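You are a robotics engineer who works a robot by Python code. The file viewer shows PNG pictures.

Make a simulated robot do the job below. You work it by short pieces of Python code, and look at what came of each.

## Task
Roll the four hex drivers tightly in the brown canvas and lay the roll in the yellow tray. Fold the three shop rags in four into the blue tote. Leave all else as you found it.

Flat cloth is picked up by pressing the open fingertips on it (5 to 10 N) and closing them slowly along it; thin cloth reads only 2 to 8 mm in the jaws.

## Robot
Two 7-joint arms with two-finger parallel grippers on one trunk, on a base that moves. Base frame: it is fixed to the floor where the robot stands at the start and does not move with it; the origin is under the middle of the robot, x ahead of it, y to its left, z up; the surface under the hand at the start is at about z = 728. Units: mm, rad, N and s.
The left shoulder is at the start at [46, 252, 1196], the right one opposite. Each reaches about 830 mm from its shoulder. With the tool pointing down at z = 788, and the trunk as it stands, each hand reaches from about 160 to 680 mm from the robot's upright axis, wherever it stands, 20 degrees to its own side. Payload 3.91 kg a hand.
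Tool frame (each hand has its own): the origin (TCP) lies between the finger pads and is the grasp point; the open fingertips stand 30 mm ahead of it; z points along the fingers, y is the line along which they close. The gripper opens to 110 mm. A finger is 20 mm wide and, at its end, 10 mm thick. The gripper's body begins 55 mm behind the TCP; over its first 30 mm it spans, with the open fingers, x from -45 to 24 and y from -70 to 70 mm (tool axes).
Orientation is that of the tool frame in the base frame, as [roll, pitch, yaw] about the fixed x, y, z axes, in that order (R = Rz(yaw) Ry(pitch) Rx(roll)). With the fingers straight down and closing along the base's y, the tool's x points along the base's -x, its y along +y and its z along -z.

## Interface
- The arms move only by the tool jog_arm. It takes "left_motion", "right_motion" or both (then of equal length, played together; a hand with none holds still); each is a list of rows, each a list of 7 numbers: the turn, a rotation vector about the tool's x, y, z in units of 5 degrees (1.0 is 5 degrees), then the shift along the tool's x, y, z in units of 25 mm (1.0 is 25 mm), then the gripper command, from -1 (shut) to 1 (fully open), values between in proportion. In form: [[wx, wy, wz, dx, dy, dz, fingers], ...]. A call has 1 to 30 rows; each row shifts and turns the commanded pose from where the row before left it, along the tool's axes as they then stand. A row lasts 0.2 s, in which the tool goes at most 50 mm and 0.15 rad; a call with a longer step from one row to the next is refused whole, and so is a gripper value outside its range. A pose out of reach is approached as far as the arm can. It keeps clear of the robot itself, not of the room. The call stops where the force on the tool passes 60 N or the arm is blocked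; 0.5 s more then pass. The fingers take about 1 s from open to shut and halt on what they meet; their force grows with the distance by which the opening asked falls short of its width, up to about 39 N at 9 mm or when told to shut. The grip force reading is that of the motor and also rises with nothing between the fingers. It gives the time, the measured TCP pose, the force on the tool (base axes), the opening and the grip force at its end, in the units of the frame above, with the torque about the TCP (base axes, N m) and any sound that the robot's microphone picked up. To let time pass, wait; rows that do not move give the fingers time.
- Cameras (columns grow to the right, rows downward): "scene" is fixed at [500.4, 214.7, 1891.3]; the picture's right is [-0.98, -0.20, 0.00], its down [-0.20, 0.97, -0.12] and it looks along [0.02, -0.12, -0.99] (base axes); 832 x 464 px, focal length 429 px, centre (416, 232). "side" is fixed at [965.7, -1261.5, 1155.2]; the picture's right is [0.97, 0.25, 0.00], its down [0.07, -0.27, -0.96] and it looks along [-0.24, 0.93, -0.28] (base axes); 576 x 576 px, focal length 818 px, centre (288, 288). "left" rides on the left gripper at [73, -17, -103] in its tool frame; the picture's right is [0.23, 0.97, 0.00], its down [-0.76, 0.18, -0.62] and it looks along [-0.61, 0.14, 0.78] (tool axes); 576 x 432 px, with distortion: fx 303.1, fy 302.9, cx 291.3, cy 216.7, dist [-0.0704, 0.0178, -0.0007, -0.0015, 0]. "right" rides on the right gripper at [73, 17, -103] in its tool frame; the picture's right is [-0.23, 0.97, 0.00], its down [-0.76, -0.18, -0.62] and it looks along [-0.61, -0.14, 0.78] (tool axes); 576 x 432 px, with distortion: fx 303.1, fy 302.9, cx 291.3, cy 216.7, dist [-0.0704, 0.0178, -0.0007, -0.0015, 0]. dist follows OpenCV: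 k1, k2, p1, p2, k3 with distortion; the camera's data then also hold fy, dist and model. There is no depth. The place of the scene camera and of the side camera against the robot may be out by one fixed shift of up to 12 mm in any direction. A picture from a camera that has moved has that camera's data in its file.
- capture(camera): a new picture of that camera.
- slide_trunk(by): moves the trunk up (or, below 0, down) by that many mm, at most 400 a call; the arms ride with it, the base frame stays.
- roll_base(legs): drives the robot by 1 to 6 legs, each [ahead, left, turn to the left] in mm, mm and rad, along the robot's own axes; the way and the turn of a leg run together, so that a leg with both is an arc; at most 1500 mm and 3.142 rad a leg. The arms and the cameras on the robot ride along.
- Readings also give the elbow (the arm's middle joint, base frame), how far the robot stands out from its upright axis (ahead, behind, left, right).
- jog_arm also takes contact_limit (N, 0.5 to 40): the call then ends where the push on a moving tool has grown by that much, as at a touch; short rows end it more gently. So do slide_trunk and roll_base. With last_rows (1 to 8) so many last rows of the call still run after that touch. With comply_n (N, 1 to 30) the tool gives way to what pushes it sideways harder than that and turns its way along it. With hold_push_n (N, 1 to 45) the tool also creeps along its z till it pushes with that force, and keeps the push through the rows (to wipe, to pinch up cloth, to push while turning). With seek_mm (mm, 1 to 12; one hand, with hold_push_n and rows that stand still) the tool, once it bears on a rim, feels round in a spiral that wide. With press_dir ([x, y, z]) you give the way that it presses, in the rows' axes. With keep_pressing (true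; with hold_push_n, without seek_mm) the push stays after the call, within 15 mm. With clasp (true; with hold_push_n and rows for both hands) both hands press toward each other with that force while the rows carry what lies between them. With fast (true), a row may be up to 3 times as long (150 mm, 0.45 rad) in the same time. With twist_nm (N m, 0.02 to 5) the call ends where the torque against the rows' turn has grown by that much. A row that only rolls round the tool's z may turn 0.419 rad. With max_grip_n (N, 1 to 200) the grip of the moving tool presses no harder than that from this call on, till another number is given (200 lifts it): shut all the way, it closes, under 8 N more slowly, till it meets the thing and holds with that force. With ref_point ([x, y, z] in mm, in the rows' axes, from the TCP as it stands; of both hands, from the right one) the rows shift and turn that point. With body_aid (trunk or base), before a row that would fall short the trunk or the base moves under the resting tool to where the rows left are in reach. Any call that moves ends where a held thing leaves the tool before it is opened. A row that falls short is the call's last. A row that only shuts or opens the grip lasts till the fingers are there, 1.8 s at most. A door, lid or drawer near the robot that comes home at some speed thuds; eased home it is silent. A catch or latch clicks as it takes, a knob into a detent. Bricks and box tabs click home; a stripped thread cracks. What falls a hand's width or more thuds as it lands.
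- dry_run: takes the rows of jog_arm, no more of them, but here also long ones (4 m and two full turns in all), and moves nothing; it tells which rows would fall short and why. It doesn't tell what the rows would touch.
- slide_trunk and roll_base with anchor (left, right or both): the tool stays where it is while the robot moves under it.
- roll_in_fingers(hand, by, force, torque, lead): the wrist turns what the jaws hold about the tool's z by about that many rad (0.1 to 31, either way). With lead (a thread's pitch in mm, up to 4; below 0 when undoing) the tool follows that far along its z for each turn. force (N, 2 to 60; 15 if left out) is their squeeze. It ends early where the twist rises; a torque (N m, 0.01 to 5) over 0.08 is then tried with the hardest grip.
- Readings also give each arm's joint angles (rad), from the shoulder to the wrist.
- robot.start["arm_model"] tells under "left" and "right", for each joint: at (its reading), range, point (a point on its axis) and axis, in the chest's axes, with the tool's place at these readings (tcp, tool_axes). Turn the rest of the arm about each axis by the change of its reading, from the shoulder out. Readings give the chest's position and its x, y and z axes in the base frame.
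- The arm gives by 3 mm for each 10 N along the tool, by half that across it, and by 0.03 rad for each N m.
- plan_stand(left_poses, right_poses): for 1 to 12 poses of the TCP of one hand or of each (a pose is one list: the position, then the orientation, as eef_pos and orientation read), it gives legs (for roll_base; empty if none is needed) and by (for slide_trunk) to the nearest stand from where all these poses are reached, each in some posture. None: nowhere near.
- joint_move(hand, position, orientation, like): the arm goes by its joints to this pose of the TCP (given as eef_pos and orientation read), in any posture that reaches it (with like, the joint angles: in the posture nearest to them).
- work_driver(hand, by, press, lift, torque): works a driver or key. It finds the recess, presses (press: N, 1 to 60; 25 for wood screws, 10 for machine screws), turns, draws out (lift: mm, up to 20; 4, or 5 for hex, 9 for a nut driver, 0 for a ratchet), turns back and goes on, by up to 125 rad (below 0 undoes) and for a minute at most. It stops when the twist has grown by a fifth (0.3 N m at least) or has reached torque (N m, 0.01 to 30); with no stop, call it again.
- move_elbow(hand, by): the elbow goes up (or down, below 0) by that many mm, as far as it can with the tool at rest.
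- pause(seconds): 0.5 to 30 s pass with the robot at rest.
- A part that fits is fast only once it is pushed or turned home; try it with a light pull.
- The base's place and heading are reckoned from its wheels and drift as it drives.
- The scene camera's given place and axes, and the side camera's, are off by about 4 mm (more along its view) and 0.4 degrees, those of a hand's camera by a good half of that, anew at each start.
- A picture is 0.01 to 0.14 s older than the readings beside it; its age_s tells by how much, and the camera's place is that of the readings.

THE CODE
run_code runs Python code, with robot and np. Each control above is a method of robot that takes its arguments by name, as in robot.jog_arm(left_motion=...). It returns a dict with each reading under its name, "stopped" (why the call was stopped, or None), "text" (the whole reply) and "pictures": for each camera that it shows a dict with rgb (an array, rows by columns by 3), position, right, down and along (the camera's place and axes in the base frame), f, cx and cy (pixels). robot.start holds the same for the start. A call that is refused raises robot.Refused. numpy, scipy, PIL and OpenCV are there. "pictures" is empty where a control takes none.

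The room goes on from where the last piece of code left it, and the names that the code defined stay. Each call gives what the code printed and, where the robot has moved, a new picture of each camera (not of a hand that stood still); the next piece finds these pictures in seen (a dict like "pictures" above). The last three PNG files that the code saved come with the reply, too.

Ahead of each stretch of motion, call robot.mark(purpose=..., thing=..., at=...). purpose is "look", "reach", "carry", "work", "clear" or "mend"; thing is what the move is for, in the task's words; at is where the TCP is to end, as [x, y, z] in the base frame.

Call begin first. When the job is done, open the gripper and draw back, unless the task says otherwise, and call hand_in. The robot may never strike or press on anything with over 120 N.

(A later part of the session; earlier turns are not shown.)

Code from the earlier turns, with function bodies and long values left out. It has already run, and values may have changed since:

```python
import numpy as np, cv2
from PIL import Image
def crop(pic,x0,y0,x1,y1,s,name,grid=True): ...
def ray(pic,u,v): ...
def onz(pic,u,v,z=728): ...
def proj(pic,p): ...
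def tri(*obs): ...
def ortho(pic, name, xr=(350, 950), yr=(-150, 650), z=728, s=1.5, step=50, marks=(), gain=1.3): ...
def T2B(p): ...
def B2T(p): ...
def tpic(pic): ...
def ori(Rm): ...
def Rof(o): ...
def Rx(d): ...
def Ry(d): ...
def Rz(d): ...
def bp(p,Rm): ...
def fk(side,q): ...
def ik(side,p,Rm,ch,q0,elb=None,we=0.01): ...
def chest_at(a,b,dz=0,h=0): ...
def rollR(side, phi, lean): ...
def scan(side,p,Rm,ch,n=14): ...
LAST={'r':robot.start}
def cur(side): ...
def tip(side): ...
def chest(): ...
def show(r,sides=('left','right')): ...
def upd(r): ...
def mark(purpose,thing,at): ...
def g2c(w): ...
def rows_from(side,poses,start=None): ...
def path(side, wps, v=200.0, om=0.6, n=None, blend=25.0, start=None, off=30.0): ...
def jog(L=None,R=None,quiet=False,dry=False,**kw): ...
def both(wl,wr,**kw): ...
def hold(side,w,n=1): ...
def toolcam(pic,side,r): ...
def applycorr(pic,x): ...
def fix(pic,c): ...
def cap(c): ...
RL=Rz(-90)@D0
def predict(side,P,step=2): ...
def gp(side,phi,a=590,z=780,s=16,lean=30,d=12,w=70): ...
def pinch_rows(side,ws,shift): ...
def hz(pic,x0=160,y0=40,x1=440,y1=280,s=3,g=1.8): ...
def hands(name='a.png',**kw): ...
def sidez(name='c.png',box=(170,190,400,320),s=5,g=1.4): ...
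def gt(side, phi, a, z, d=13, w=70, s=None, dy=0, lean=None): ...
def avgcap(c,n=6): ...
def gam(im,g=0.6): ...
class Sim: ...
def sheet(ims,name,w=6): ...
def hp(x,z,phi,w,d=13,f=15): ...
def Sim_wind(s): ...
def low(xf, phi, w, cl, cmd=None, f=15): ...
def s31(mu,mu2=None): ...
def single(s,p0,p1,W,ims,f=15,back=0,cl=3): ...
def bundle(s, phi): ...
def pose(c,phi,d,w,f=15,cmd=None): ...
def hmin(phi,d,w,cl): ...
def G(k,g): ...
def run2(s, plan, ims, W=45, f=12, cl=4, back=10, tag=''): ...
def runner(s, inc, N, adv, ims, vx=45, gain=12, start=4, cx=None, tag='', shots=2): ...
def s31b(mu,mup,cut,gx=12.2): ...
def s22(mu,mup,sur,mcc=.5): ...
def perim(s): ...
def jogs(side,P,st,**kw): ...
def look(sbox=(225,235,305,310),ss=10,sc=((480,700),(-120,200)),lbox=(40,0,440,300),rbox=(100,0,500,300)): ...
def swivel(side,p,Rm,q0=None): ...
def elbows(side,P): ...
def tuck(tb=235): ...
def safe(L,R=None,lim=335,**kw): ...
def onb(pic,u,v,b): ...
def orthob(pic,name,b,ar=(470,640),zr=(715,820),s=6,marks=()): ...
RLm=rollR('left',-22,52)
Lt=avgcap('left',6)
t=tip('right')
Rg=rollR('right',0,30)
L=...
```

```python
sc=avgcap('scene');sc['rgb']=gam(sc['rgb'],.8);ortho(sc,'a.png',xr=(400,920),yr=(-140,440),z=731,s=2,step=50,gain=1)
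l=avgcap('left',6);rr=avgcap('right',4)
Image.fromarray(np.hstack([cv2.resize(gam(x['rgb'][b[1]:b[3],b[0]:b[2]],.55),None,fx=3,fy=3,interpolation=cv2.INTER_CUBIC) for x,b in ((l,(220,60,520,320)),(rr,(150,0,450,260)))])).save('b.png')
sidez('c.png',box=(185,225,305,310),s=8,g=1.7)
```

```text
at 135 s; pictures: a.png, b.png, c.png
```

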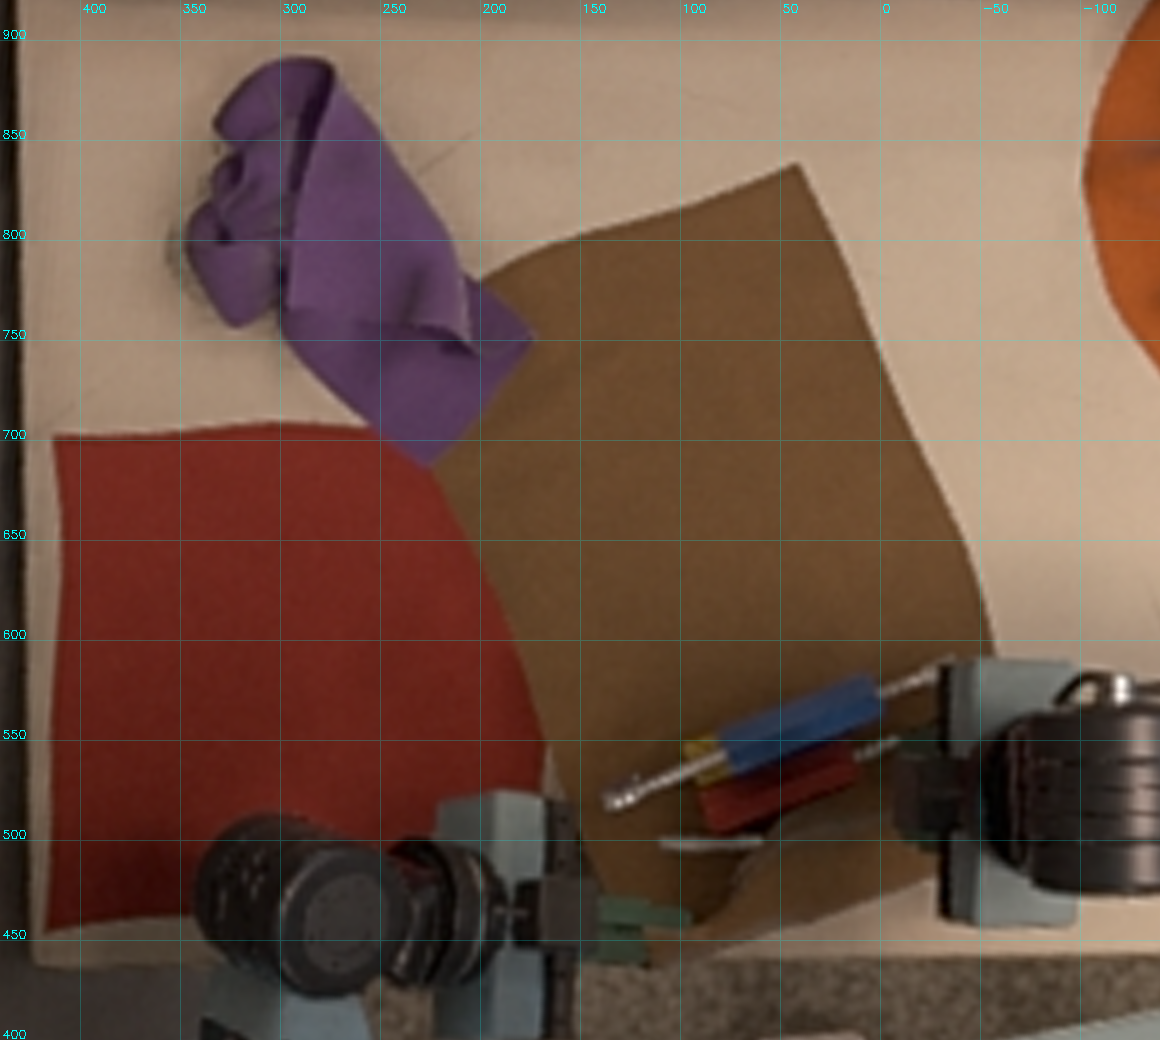

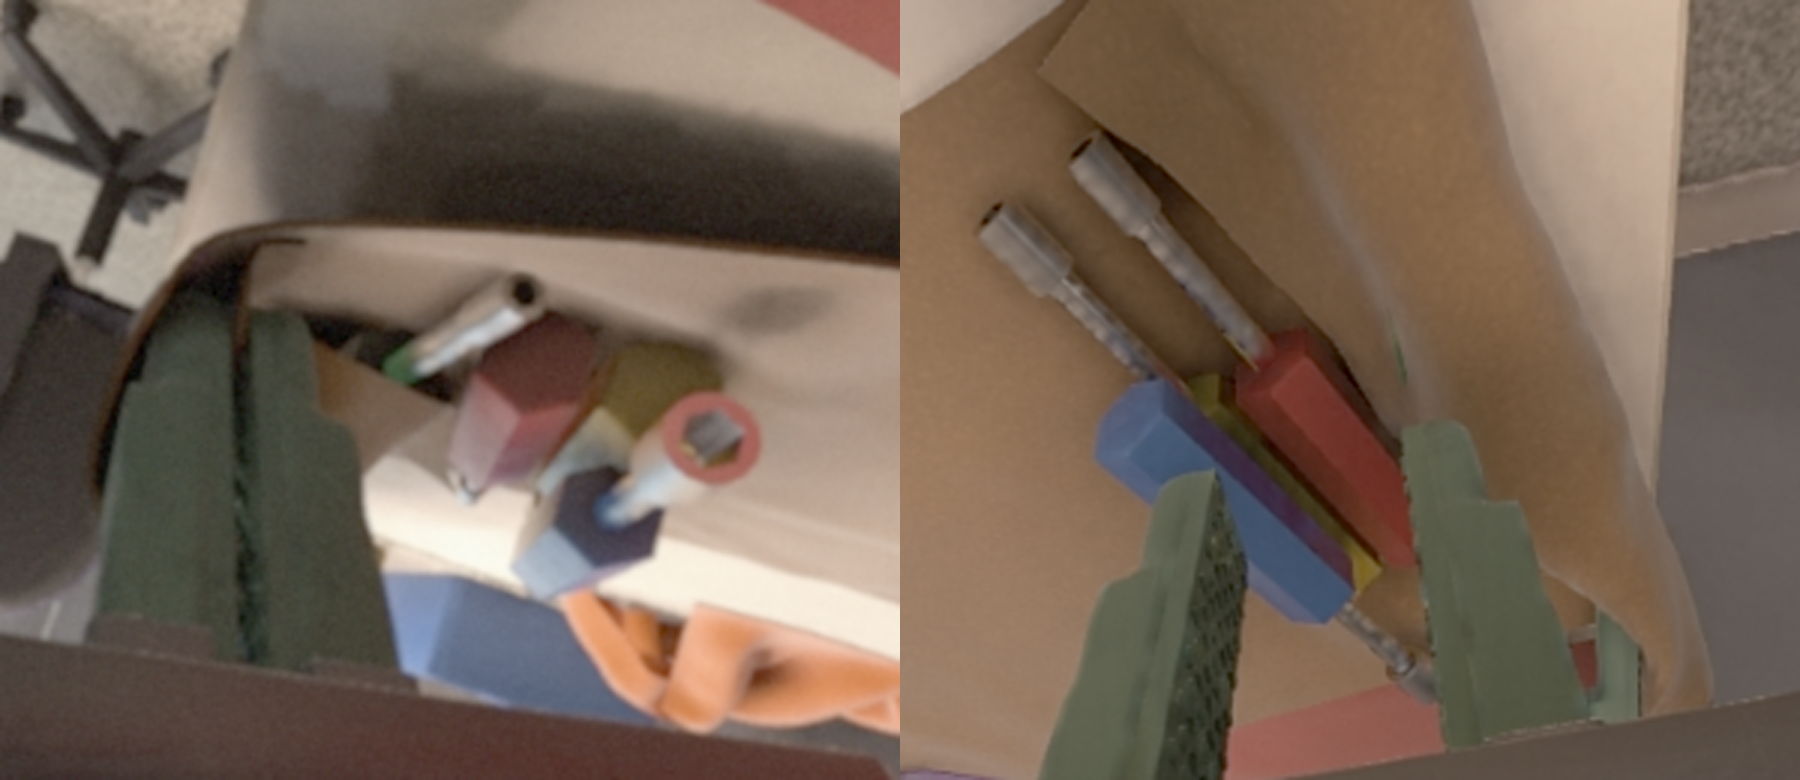

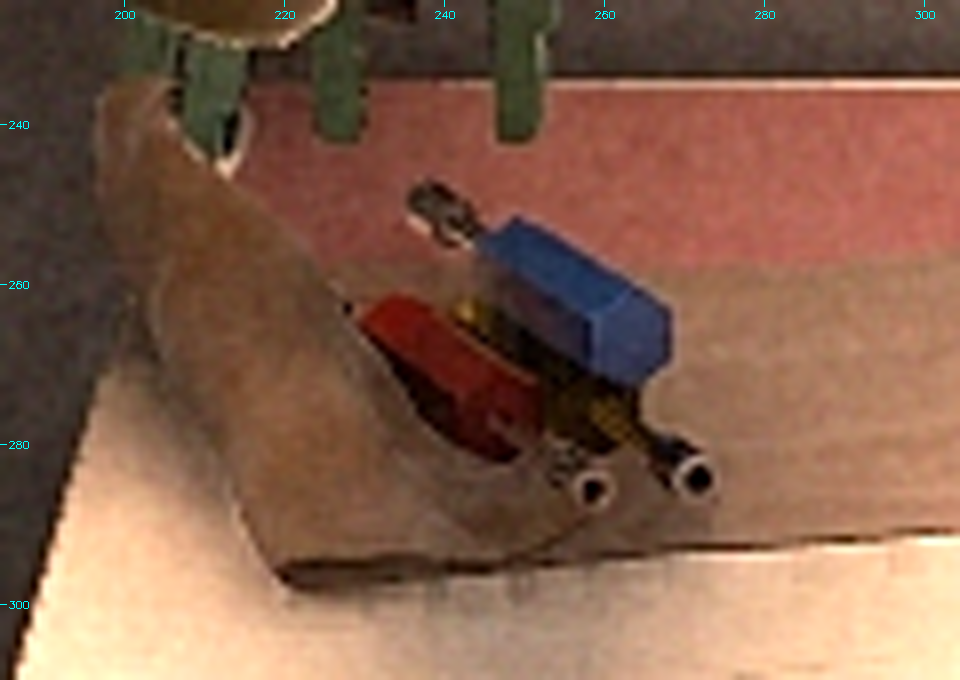

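```python
mark('mend','brown canvas (straighten)',[668,98,762])
r=jog(L=hold('left',15),quiet=True)
t=tip('left');Rm=cur('left')[1]
R21=Rz(21)@RL
L=path('left',[(t+[3,38,22],Rm,20),([560,150,830],Rz(10)@rollR('left',3,20),60),([668,98,790],R21,90),([668,98,737],R21,90)],v=130,om=0.6,blend=15)
R=path('right',[([560,-120,830],rollR('right',0,10),30)],n=8)
r=safe(L,R)
```

```text
t 138.7 stopped: None
  left tip [667.7  97.8 736.1] z [-0.  0. -1.] w 88.7 gf 0.0 F [-0.1  0.2 -0.2] elb [427. 290. 940.] q [ 0.86  0.46 -0.78  1.64  0.68 -1.7  -0.47]
  right tip [ 559.3 -119.2  831.3] z [-0.    0.17 -0.99] w 29.4 gf 0.0 F [0.1 0.6 0.1] elb [ 507. -459. 1007.] q [ 1.25  0.44 -1.34  2.05  1.01 -1.58 -0.09]
at 139 s; pictures: scene, right, left, side
```

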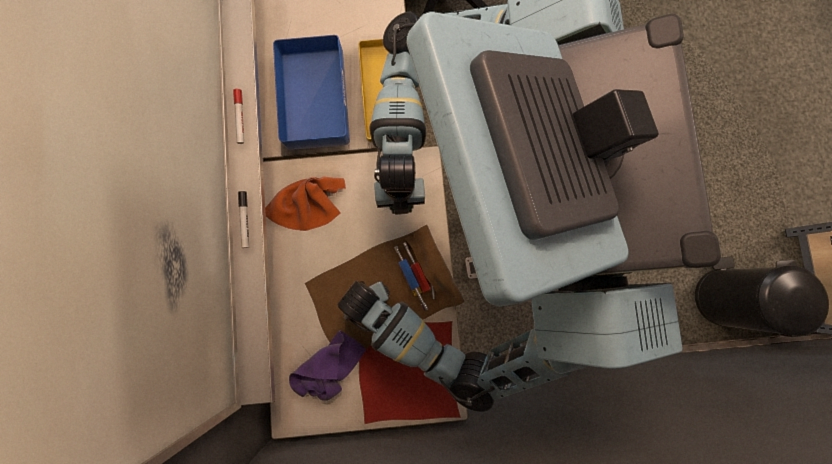

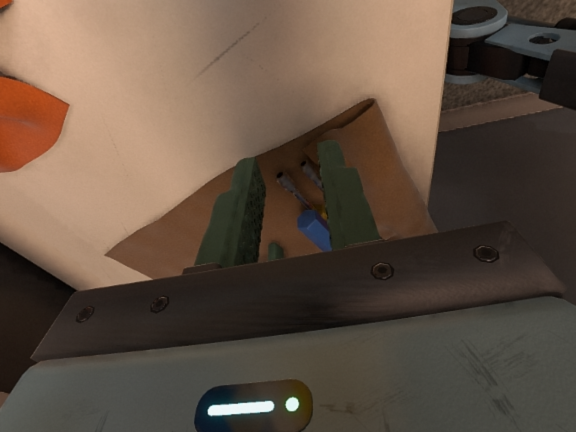

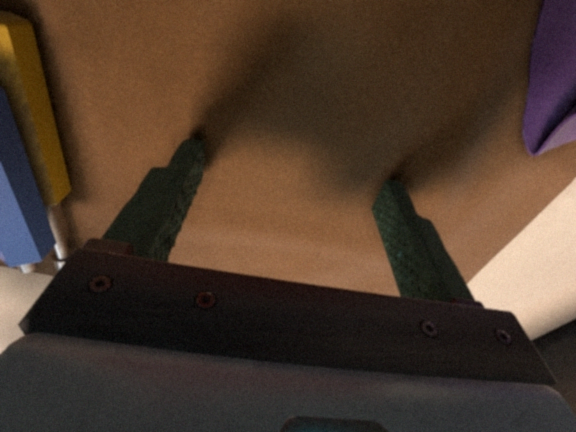

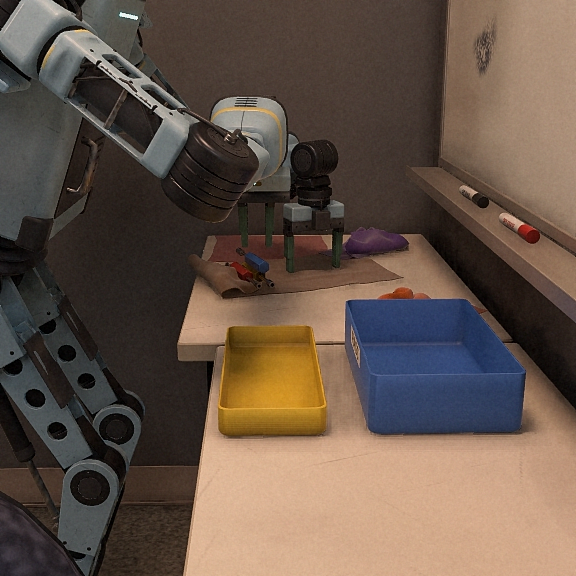

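```python
r=jog(L=hold('left',89,5),hold_push_n=5)
z=tip('left')[2]
L=path('left',[([754,36,z],RL,89)],n=18)
predict('left',L,4)
r=jog(L=L,hold_push_n=5)
t=tip('left')
r=jog(L=path('left',[(t+[-3,0,25],RL,80)],v=60))
sc=avgcap('scene');sc['rgb']=gam(sc['rgb'],.8);ortho(sc,'a.png',xr=(420,940),yr=(-140,440),z=731,s=2,step=50,gain=1)
sidez('c.png',box=(205,225,345,310),s=7,g=1.7)
```

```text
t 139.8 stopped: None
  left tip [667.9  97.8 732.9] z [-0.01 -0.   -1.  ] w 88.7 gf 0.0 F [-0.7  1.3  5.6] elb [427. 289. 939.] q [ 0.86  0.46 -0.78  1.63  0.68 -1.7  -0.48]
left elbow b [287. 270. 253. 234. 213. 211.] end [500. 211. 974.] max err 0.0 q [ 1.12  0.22 -0.9   1.17  0.7  -1.58 -0.9 ]
t 143.8 stopped: None
  left tip [753.   36.5 733. ] z [-0. -0. -1.] w 88.9 gf 0.7 F [-2.   1.9  5.5] elb [501. 211. 973.] q [ 1.12  0.22 -0.9   1.17  0.7  -1.58 -0.9 ]
t 145.0 stopped: None
  left tip [750.7  37.1 756.9] z [ 0.01  0.   -1.  ] w 79.8 gf 0.0 F [-0.2  0.5  0. ] elb [500. 221. 976.] q [ 1.12  0.25 -0.89  1.26  0.71 -1.64 -0.87]
at 145 s; pictures: scene, left, side, a.png, c.png
```

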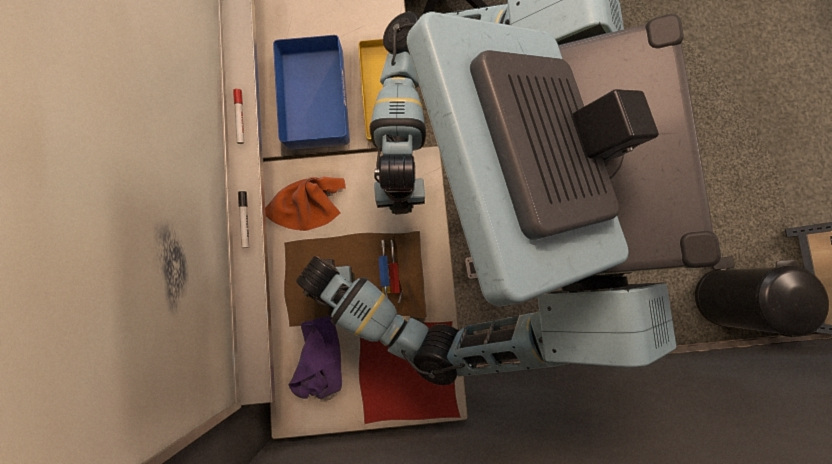

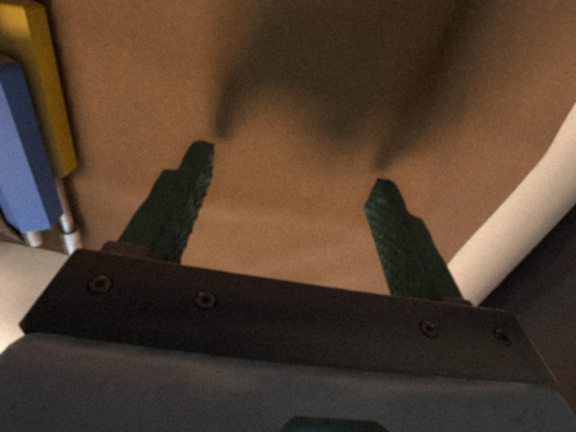

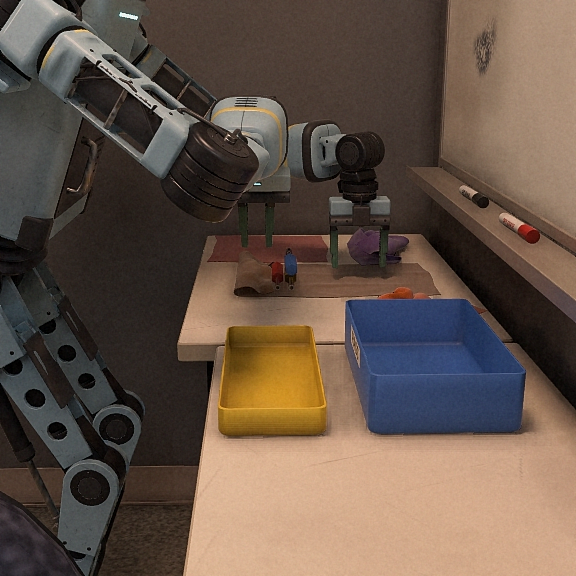

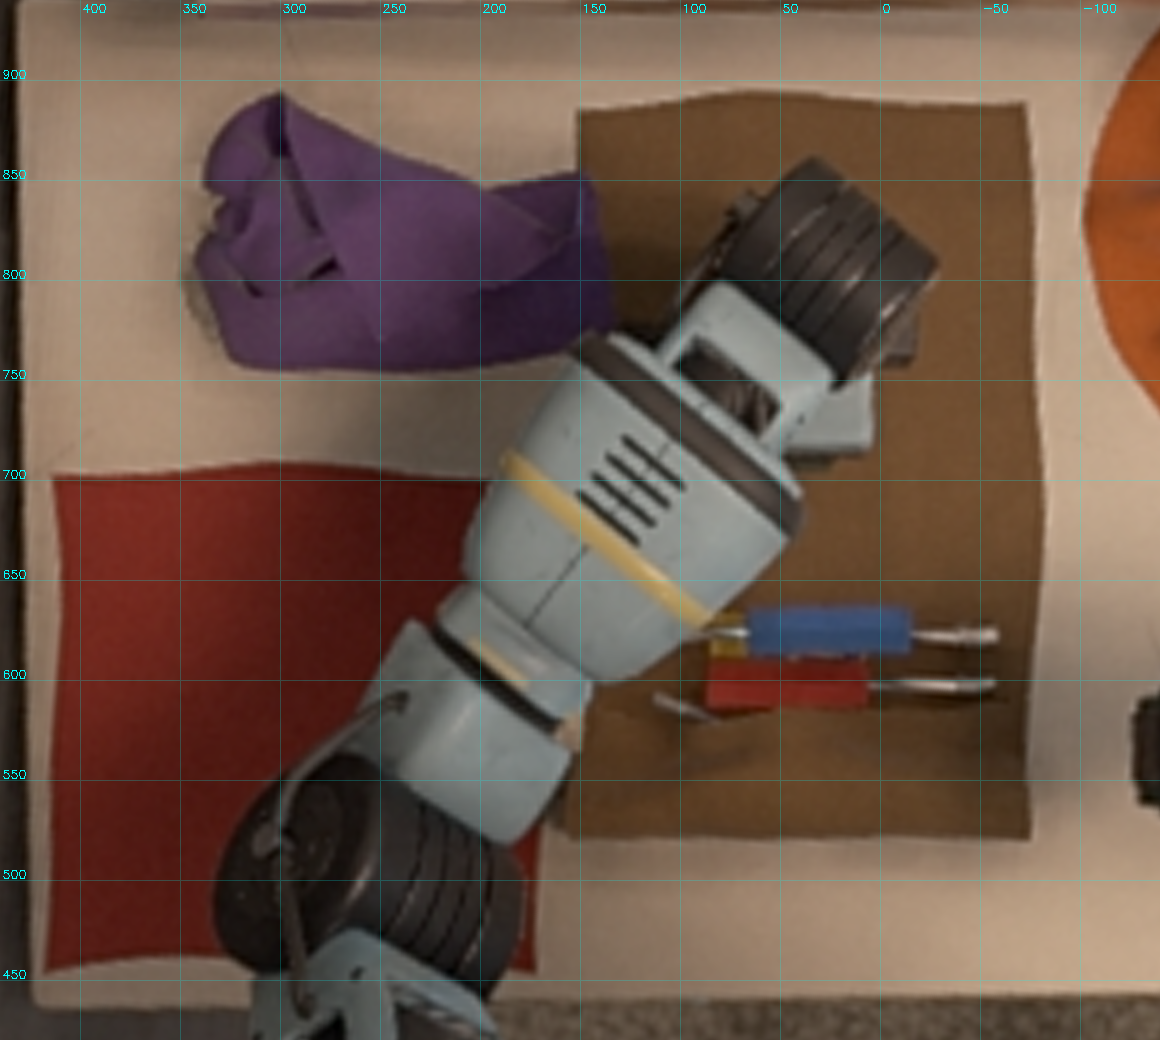

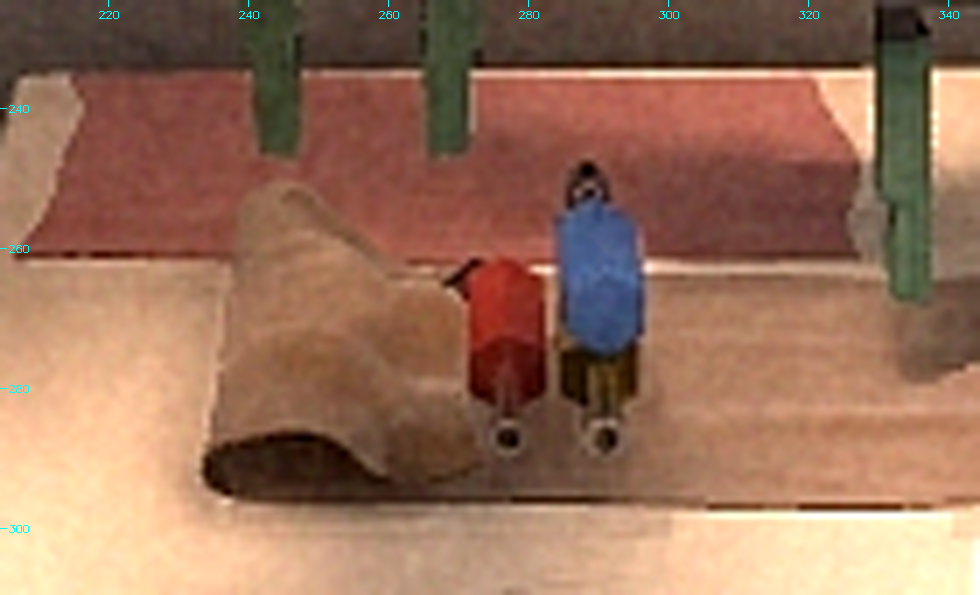

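```python
mark('mend','hex driver (green)',[588,108,790])
RLg=Rz(-20)@RL
L=path('left',[([730,50,800],Rz(-3)@RL,50),([600,108,803],Rz(-18)@RL,24),([588,108,775],RLg,20)],v=130,blend=15)
r=safe(L)
Lt=avgcap('left',4);Lt['rgb']=gam(Lt['rgb'],.7);ortho(Lt,'b.png',xr=(510,650),yr=(20,180),z=744,s=5,step=20,gain=1)
```

```text
t 147.4 stopped: None
  left tip [588.1 107.5 775.1] z [-0.01  0.01 -1.  ] w 21.3 gf 0.0 F [-0.2  0.5  0.2] elb [402. 349. 962.] q [ 0.83  0.67 -0.89  2.02  0.8  -1.75 -0.94]
at 147 s; pictures: scene, left, side, b.png
```

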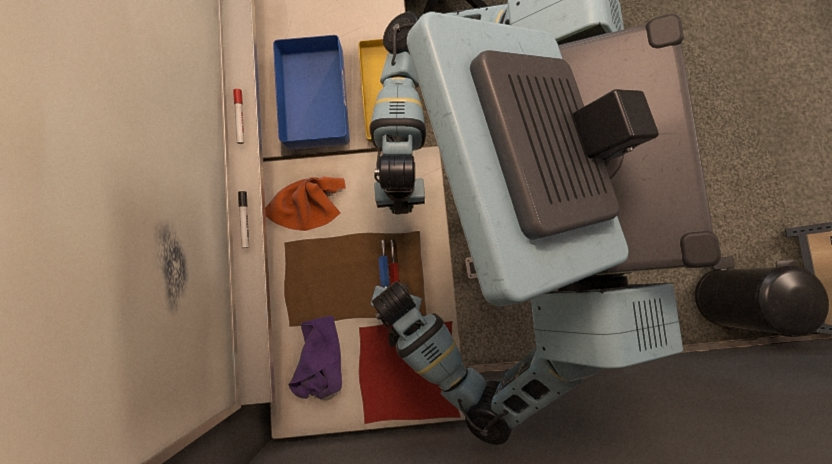

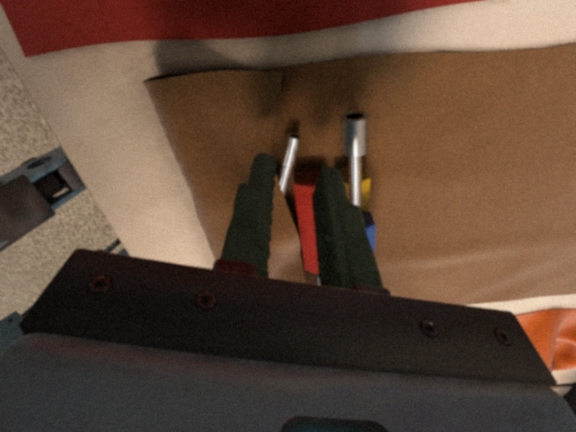

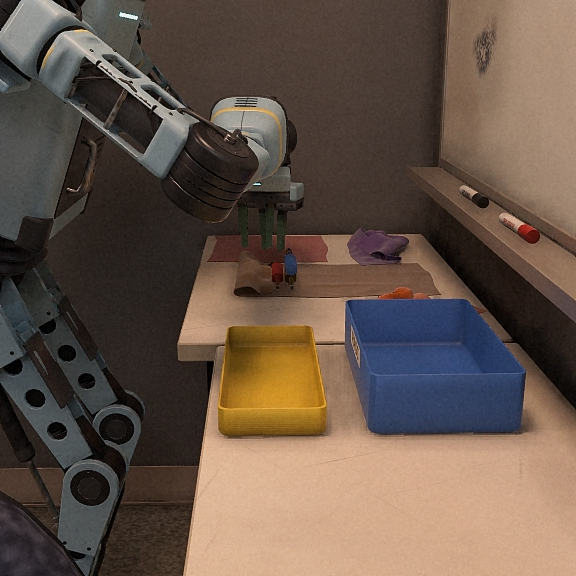

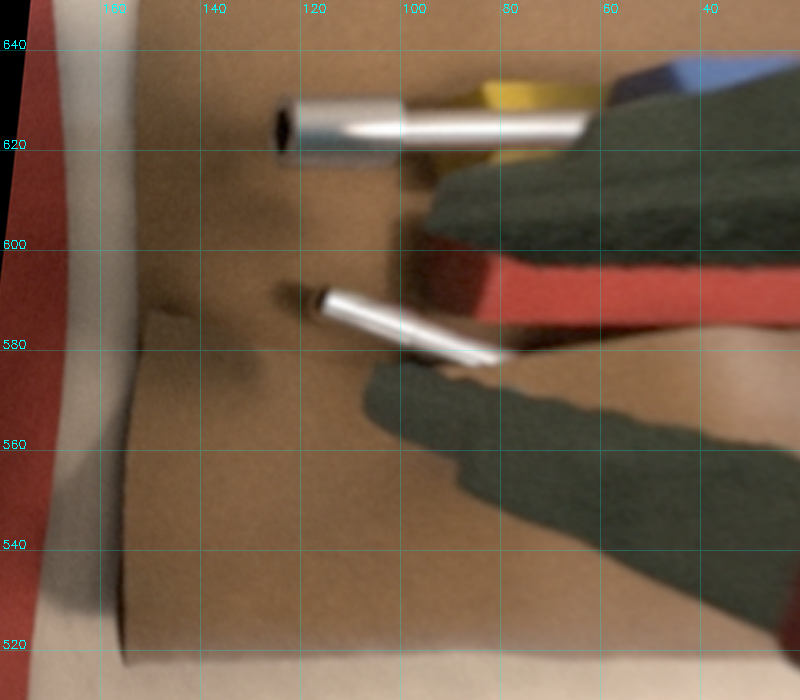

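```python
RLg=Rz(-19.5)@RL
r=jog(L=path('left',[([587.3,108.6,757],RLg,15),([587.3,108.6,736.5],RLg,15)],v=25,blend=2),contact_limit=4)
r=jog(L=hold('left',0),max_grip_n=200)
mark('mend','canvas end (turn open with green driver)',[520,110,820])
L=path('left',[([582,109,752],Rz(-16)@RL,0),([555,110,778],Rz(-6)@RL,0),([515,110,792],RL,0)],v=40,om=0.3,blend=6)
r=safe(L)
sidez('c.png',box=(175,205,335,310),s=6,g=1.7)
```

```text
t 149.7 stopped: None
  left tip [588.1 108.5 736.9] z [-0. -0. -1.] w 15.3 gf 0.1 F [-0.   0.6 -0.2] elb [392. 346. 954.] q [ 0.79  0.66 -0.92  1.94  0.74 -1.65 -0.97]
t 150.3 stopped: None
  left tip [587.9 108.6 736.7] z [-0. -0. -1.] w 6.5 gf 38.9 F [-0.2  0.6 -0.1] elb [392. 346. 954.] q [ 0.79  0.66 -0.92  1.94  0.74 -1.65 -0.97]
  tuck -64 [325. 282. 894.] None
t 155.4 stopped: None
  left tip [514.2 109.7 791.8] z [-0.   -0.01 -1.  ] w 6.8 gf 39.1 F [-0.7  0.2 -1.1] elb [320. 331. 916.] q [ 0.48  0.59 -0.61  2.29  0.61 -1.96 -0.67]
at 155 s; pictures: scene, left, side, c.png
```

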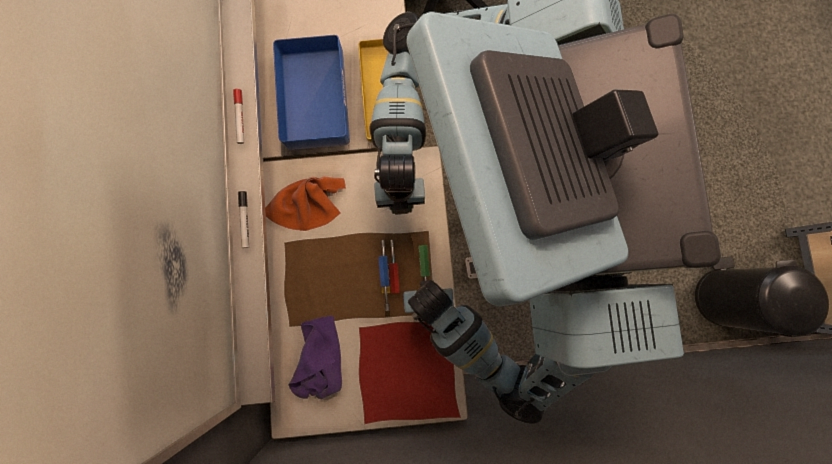

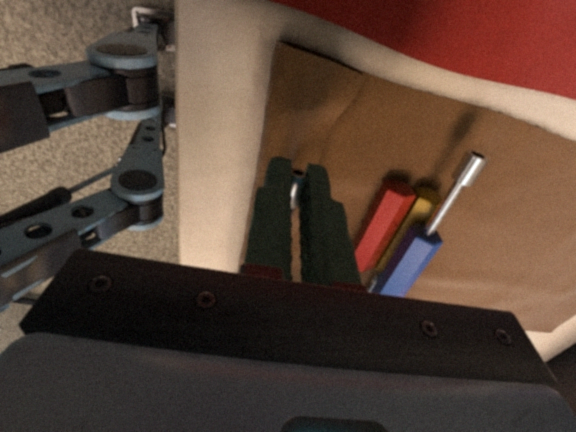

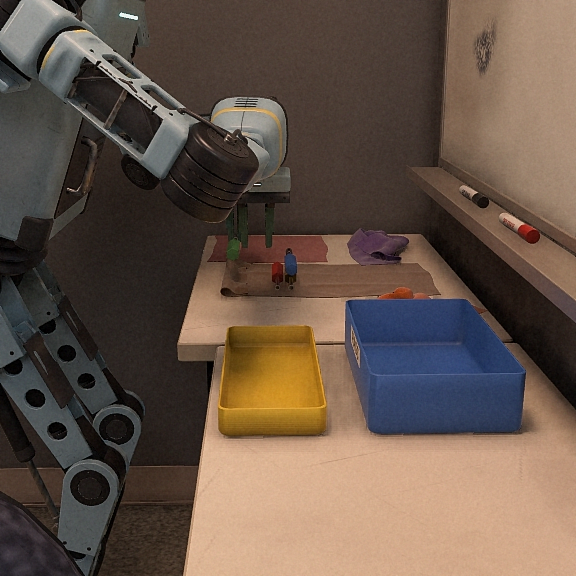

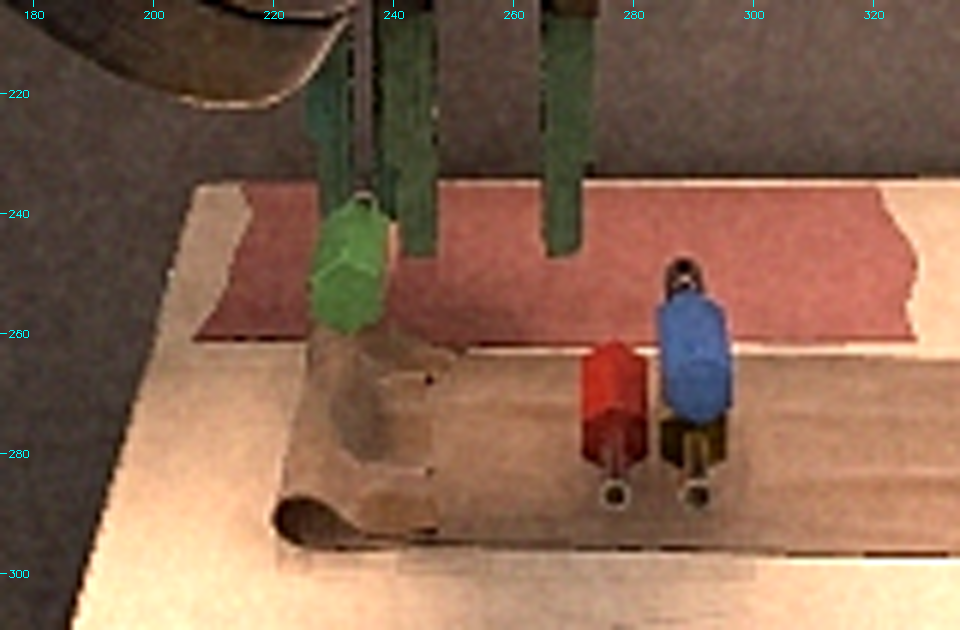

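```python
import inspect
show(LAST['r'])
look()
```

```text
(L=None, R=None, quiet=False, dry=False, **kw)
t 155.4 stopped: None
  left tip [514.2 109.7 791.8] z [-0.   -0.01 -1.  ] w 6.8 gf 39.1 F [-0.7  0.2 -1.1] elb [320. 331. 916.] q [ 0.48  0.59 -0.61  2.29  0.61 -1.96 -0.67]
  right tip [ 559.2 -119.4  830.5] z [-0.    0.17 -0.99] w 29.4 gf 0.1 F [ 0.3  0.2 -0.1] elb [ 507. -459. 1007.] q [ 1.25  0.44 -1.34  2.05  1.01 -1.58 -0.09]
at 155 s; pictures: a.png, b.png, c.png
```

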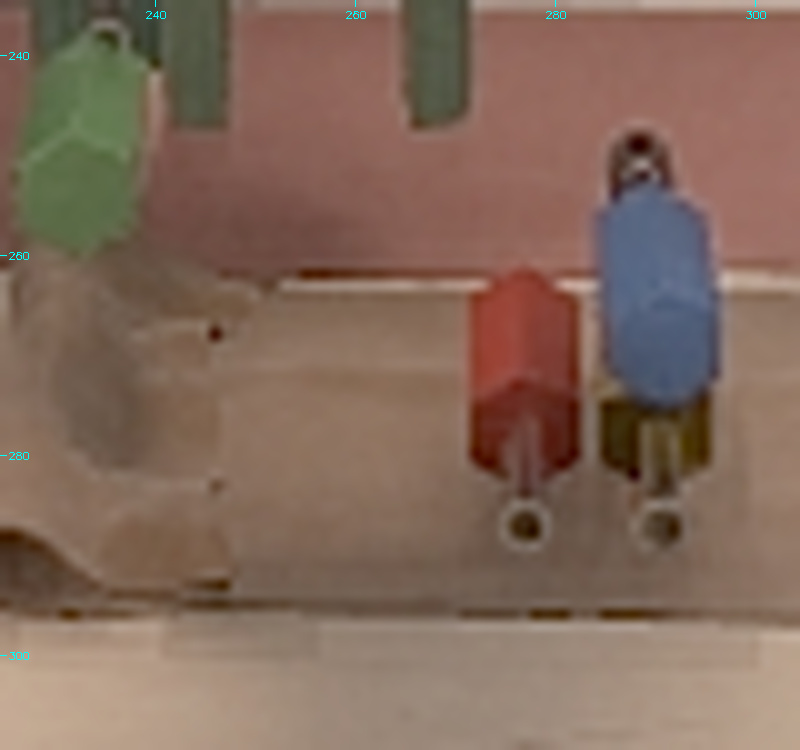

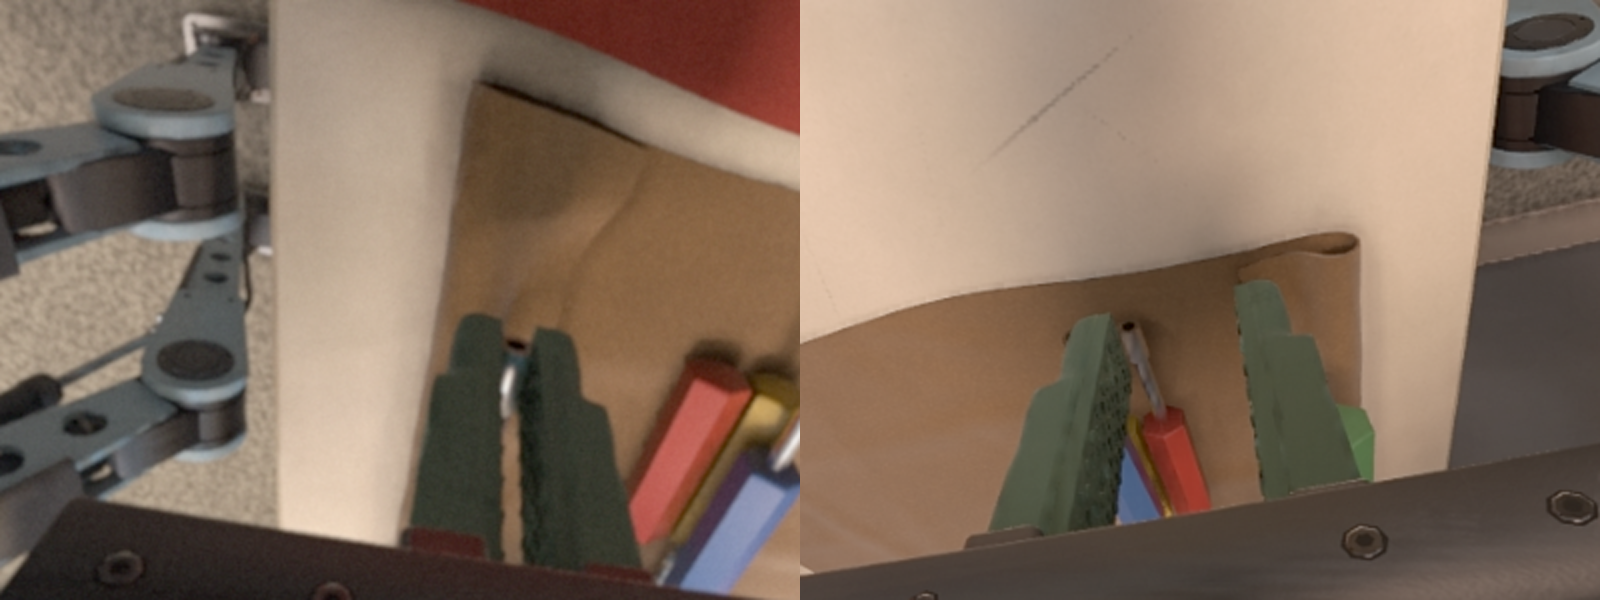

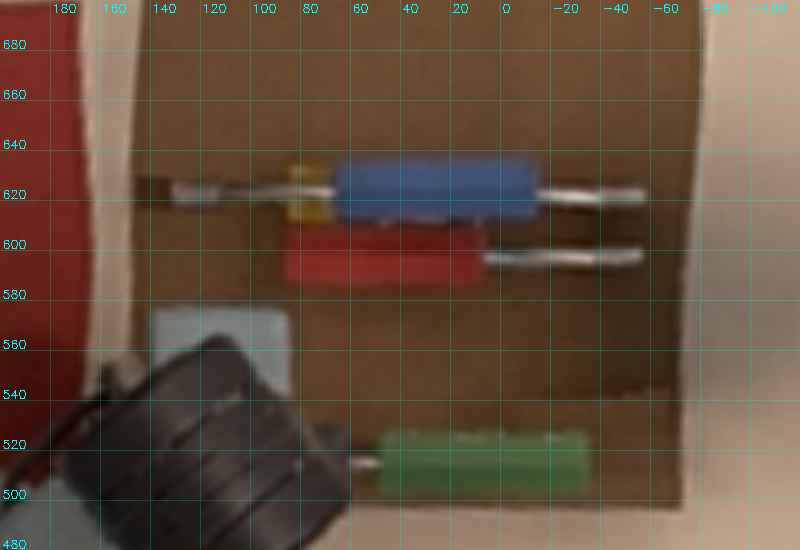

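```python
q=avgcap('side',8);s=avgcap('scene',8)
q2=dict(q);q2['rgb']=gam(q['rgb']);crop(q2,215,230,305,300,12,'a.png')
for nm,(u,v,b) in dict(green_butt=(232.2,253.7,-25),red_neck=(276.7,277.8,6),blue_butt=(290.6,269.5,-15),yel_neck=(289.7,278,6),red_sock=(276.6,286.6,-56),yel_sock=(290.2,286.6,-56),green_sock=(234.8,237.8,120),blue_sock=(288,248.5,130)).items():
    print(nm,onb(q,u,v,b).round(1))
s2=dict(s);s2['rgb']=gam(s['rgb'],.8)
ortho(s2,'b.png',xr=(480,660),yr=(-90,170),z=800,s=4,step=20,gain=1)
ortho(s2,'c.png',xr=(480,660),yr=(-90,170),z=750,s=4,step=20,gain=1)
```

```text
green_butt [510.3 -25.  793.4]
red_neck [591.7   6.  738.5]
blue_butt [617.4 -15.  760.2]
yel_neck [616.2   6.  737.9]
red_sock [591.  -56.  739.3]
yel_sock [615.7 -56.  739.2]
green_sock [509.2 120.  790. ]
blue_sock [615.8 130.  765.1]
at 155 s; pictures: a.png, b.png, c.png
```

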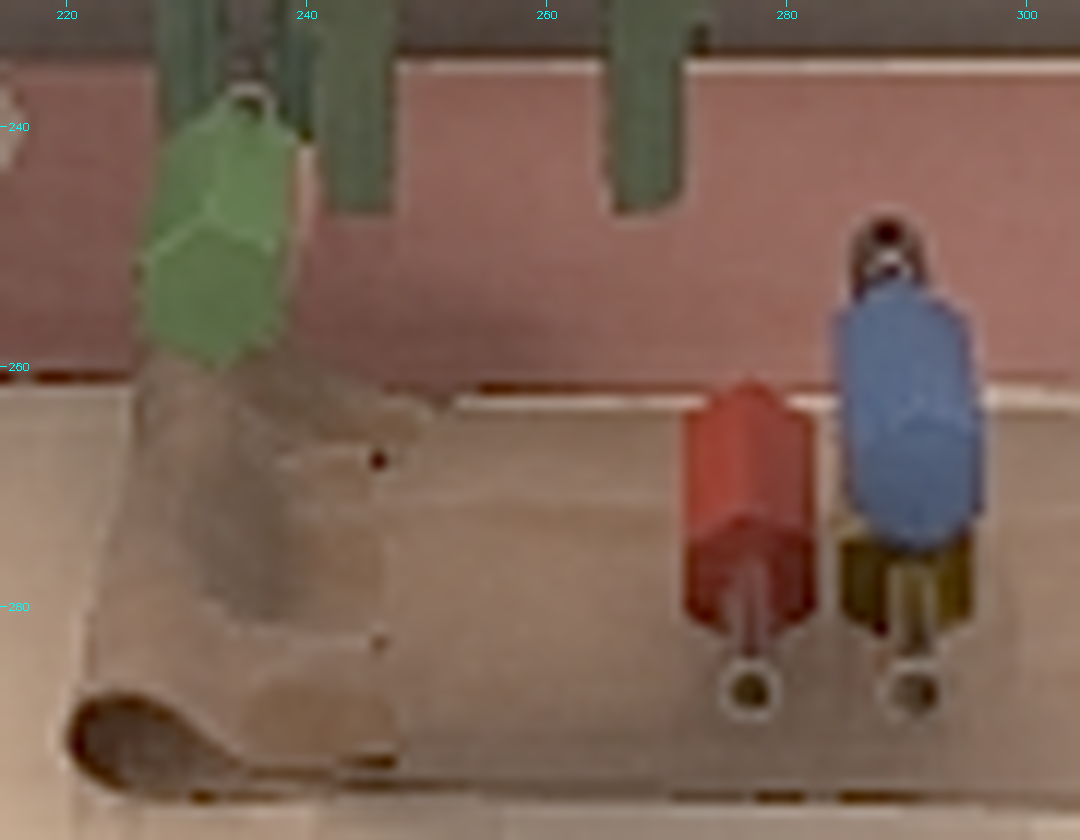

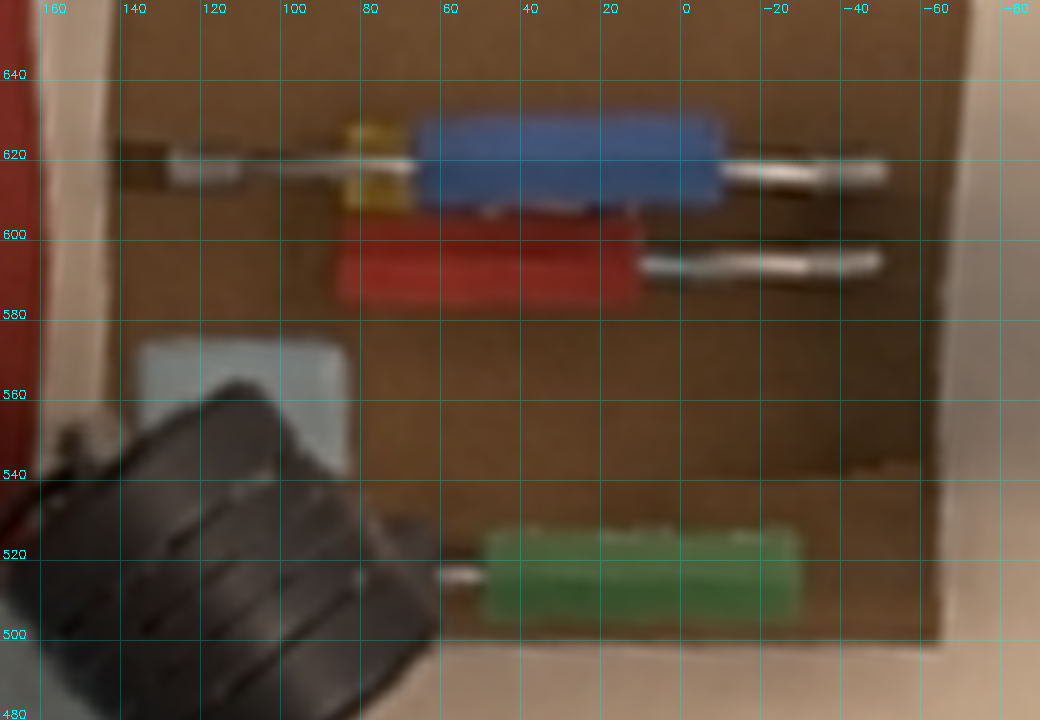

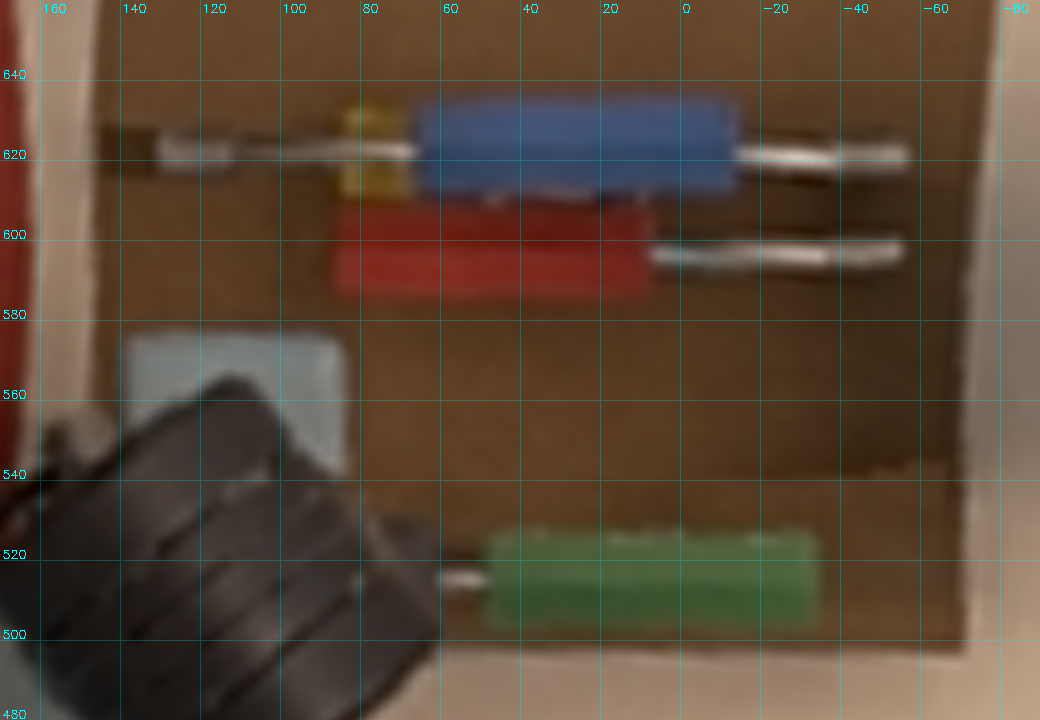

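```python
RP=rollR('right',0,15)
wl=[((560,117,790),RL,None),((595.6,122,780),RL,None),((595.6,122,768),RL,None)]
wr=[((520,-50,790),RP,25),((519,-39,765),RP,25)]
L,R=both(wl,wr,v=140)
predict('left',L);predict('right',R)
mark('carry','green hex driver',(595.6,122,759))
r=jog(L,R)
r=jog(path('left',[((595.6,122,752),RL,None)],n=8),contact_limit=1.8)
q=avgcap('side',6);q['rgb']=gam(q['rgb']);crop(q,215,230,305,300,12,'a.png')
```

```text
left elbow b [330. 323. 317. 316.] end [365. 316. 921.] max err 0.0 q [ 0.64  0.54 -0.61  1.99  0.63 -1.87 -0.81]
right elbow b [-453. -429. -408. -403.] end [ 487. -403.  962.] max err 0.0 q [ 1.11  0.27 -1.46  1.9   0.8  -1.43 -0.03]
t 157.1 stopped: None
  left tip [596.8 122.9 768.5] z [-0.  0. -1.] w 6.8 gf 39.0 F [ 0.2  0.4 -0.6] elb [388. 347. 952.] q [ 0.76  0.66 -0.79  1.99  0.76 -1.76 -0.68]
  right tip [518.5 -39.3 764.7] z [ 0.    0.26 -0.97] w 25.5 gf 0.0 F [0.1 0.5 0.1] elb [ 487. -403.  961.] q [ 1.11  0.27 -1.46  1.9   0.8  -1.43 -0.03]
t 158.9 stopped: stopped in row 7 (left hand): the force on the tool changed by as much as was asked; the commanded pose now lies on the row's line, as far along as the tool got
  left tip [595.5 121.6 758.9] z [-0.  0. -1.] w 6.8 gf 39.0 F [-0.5  0.5 -0.7] elb [385. 345. 950.] q [ 0.75  0.65 -0.8   1.97  0.75 -1.74 -0.68]
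at 159 s; pictures: scene, right, left, side, a.png
```

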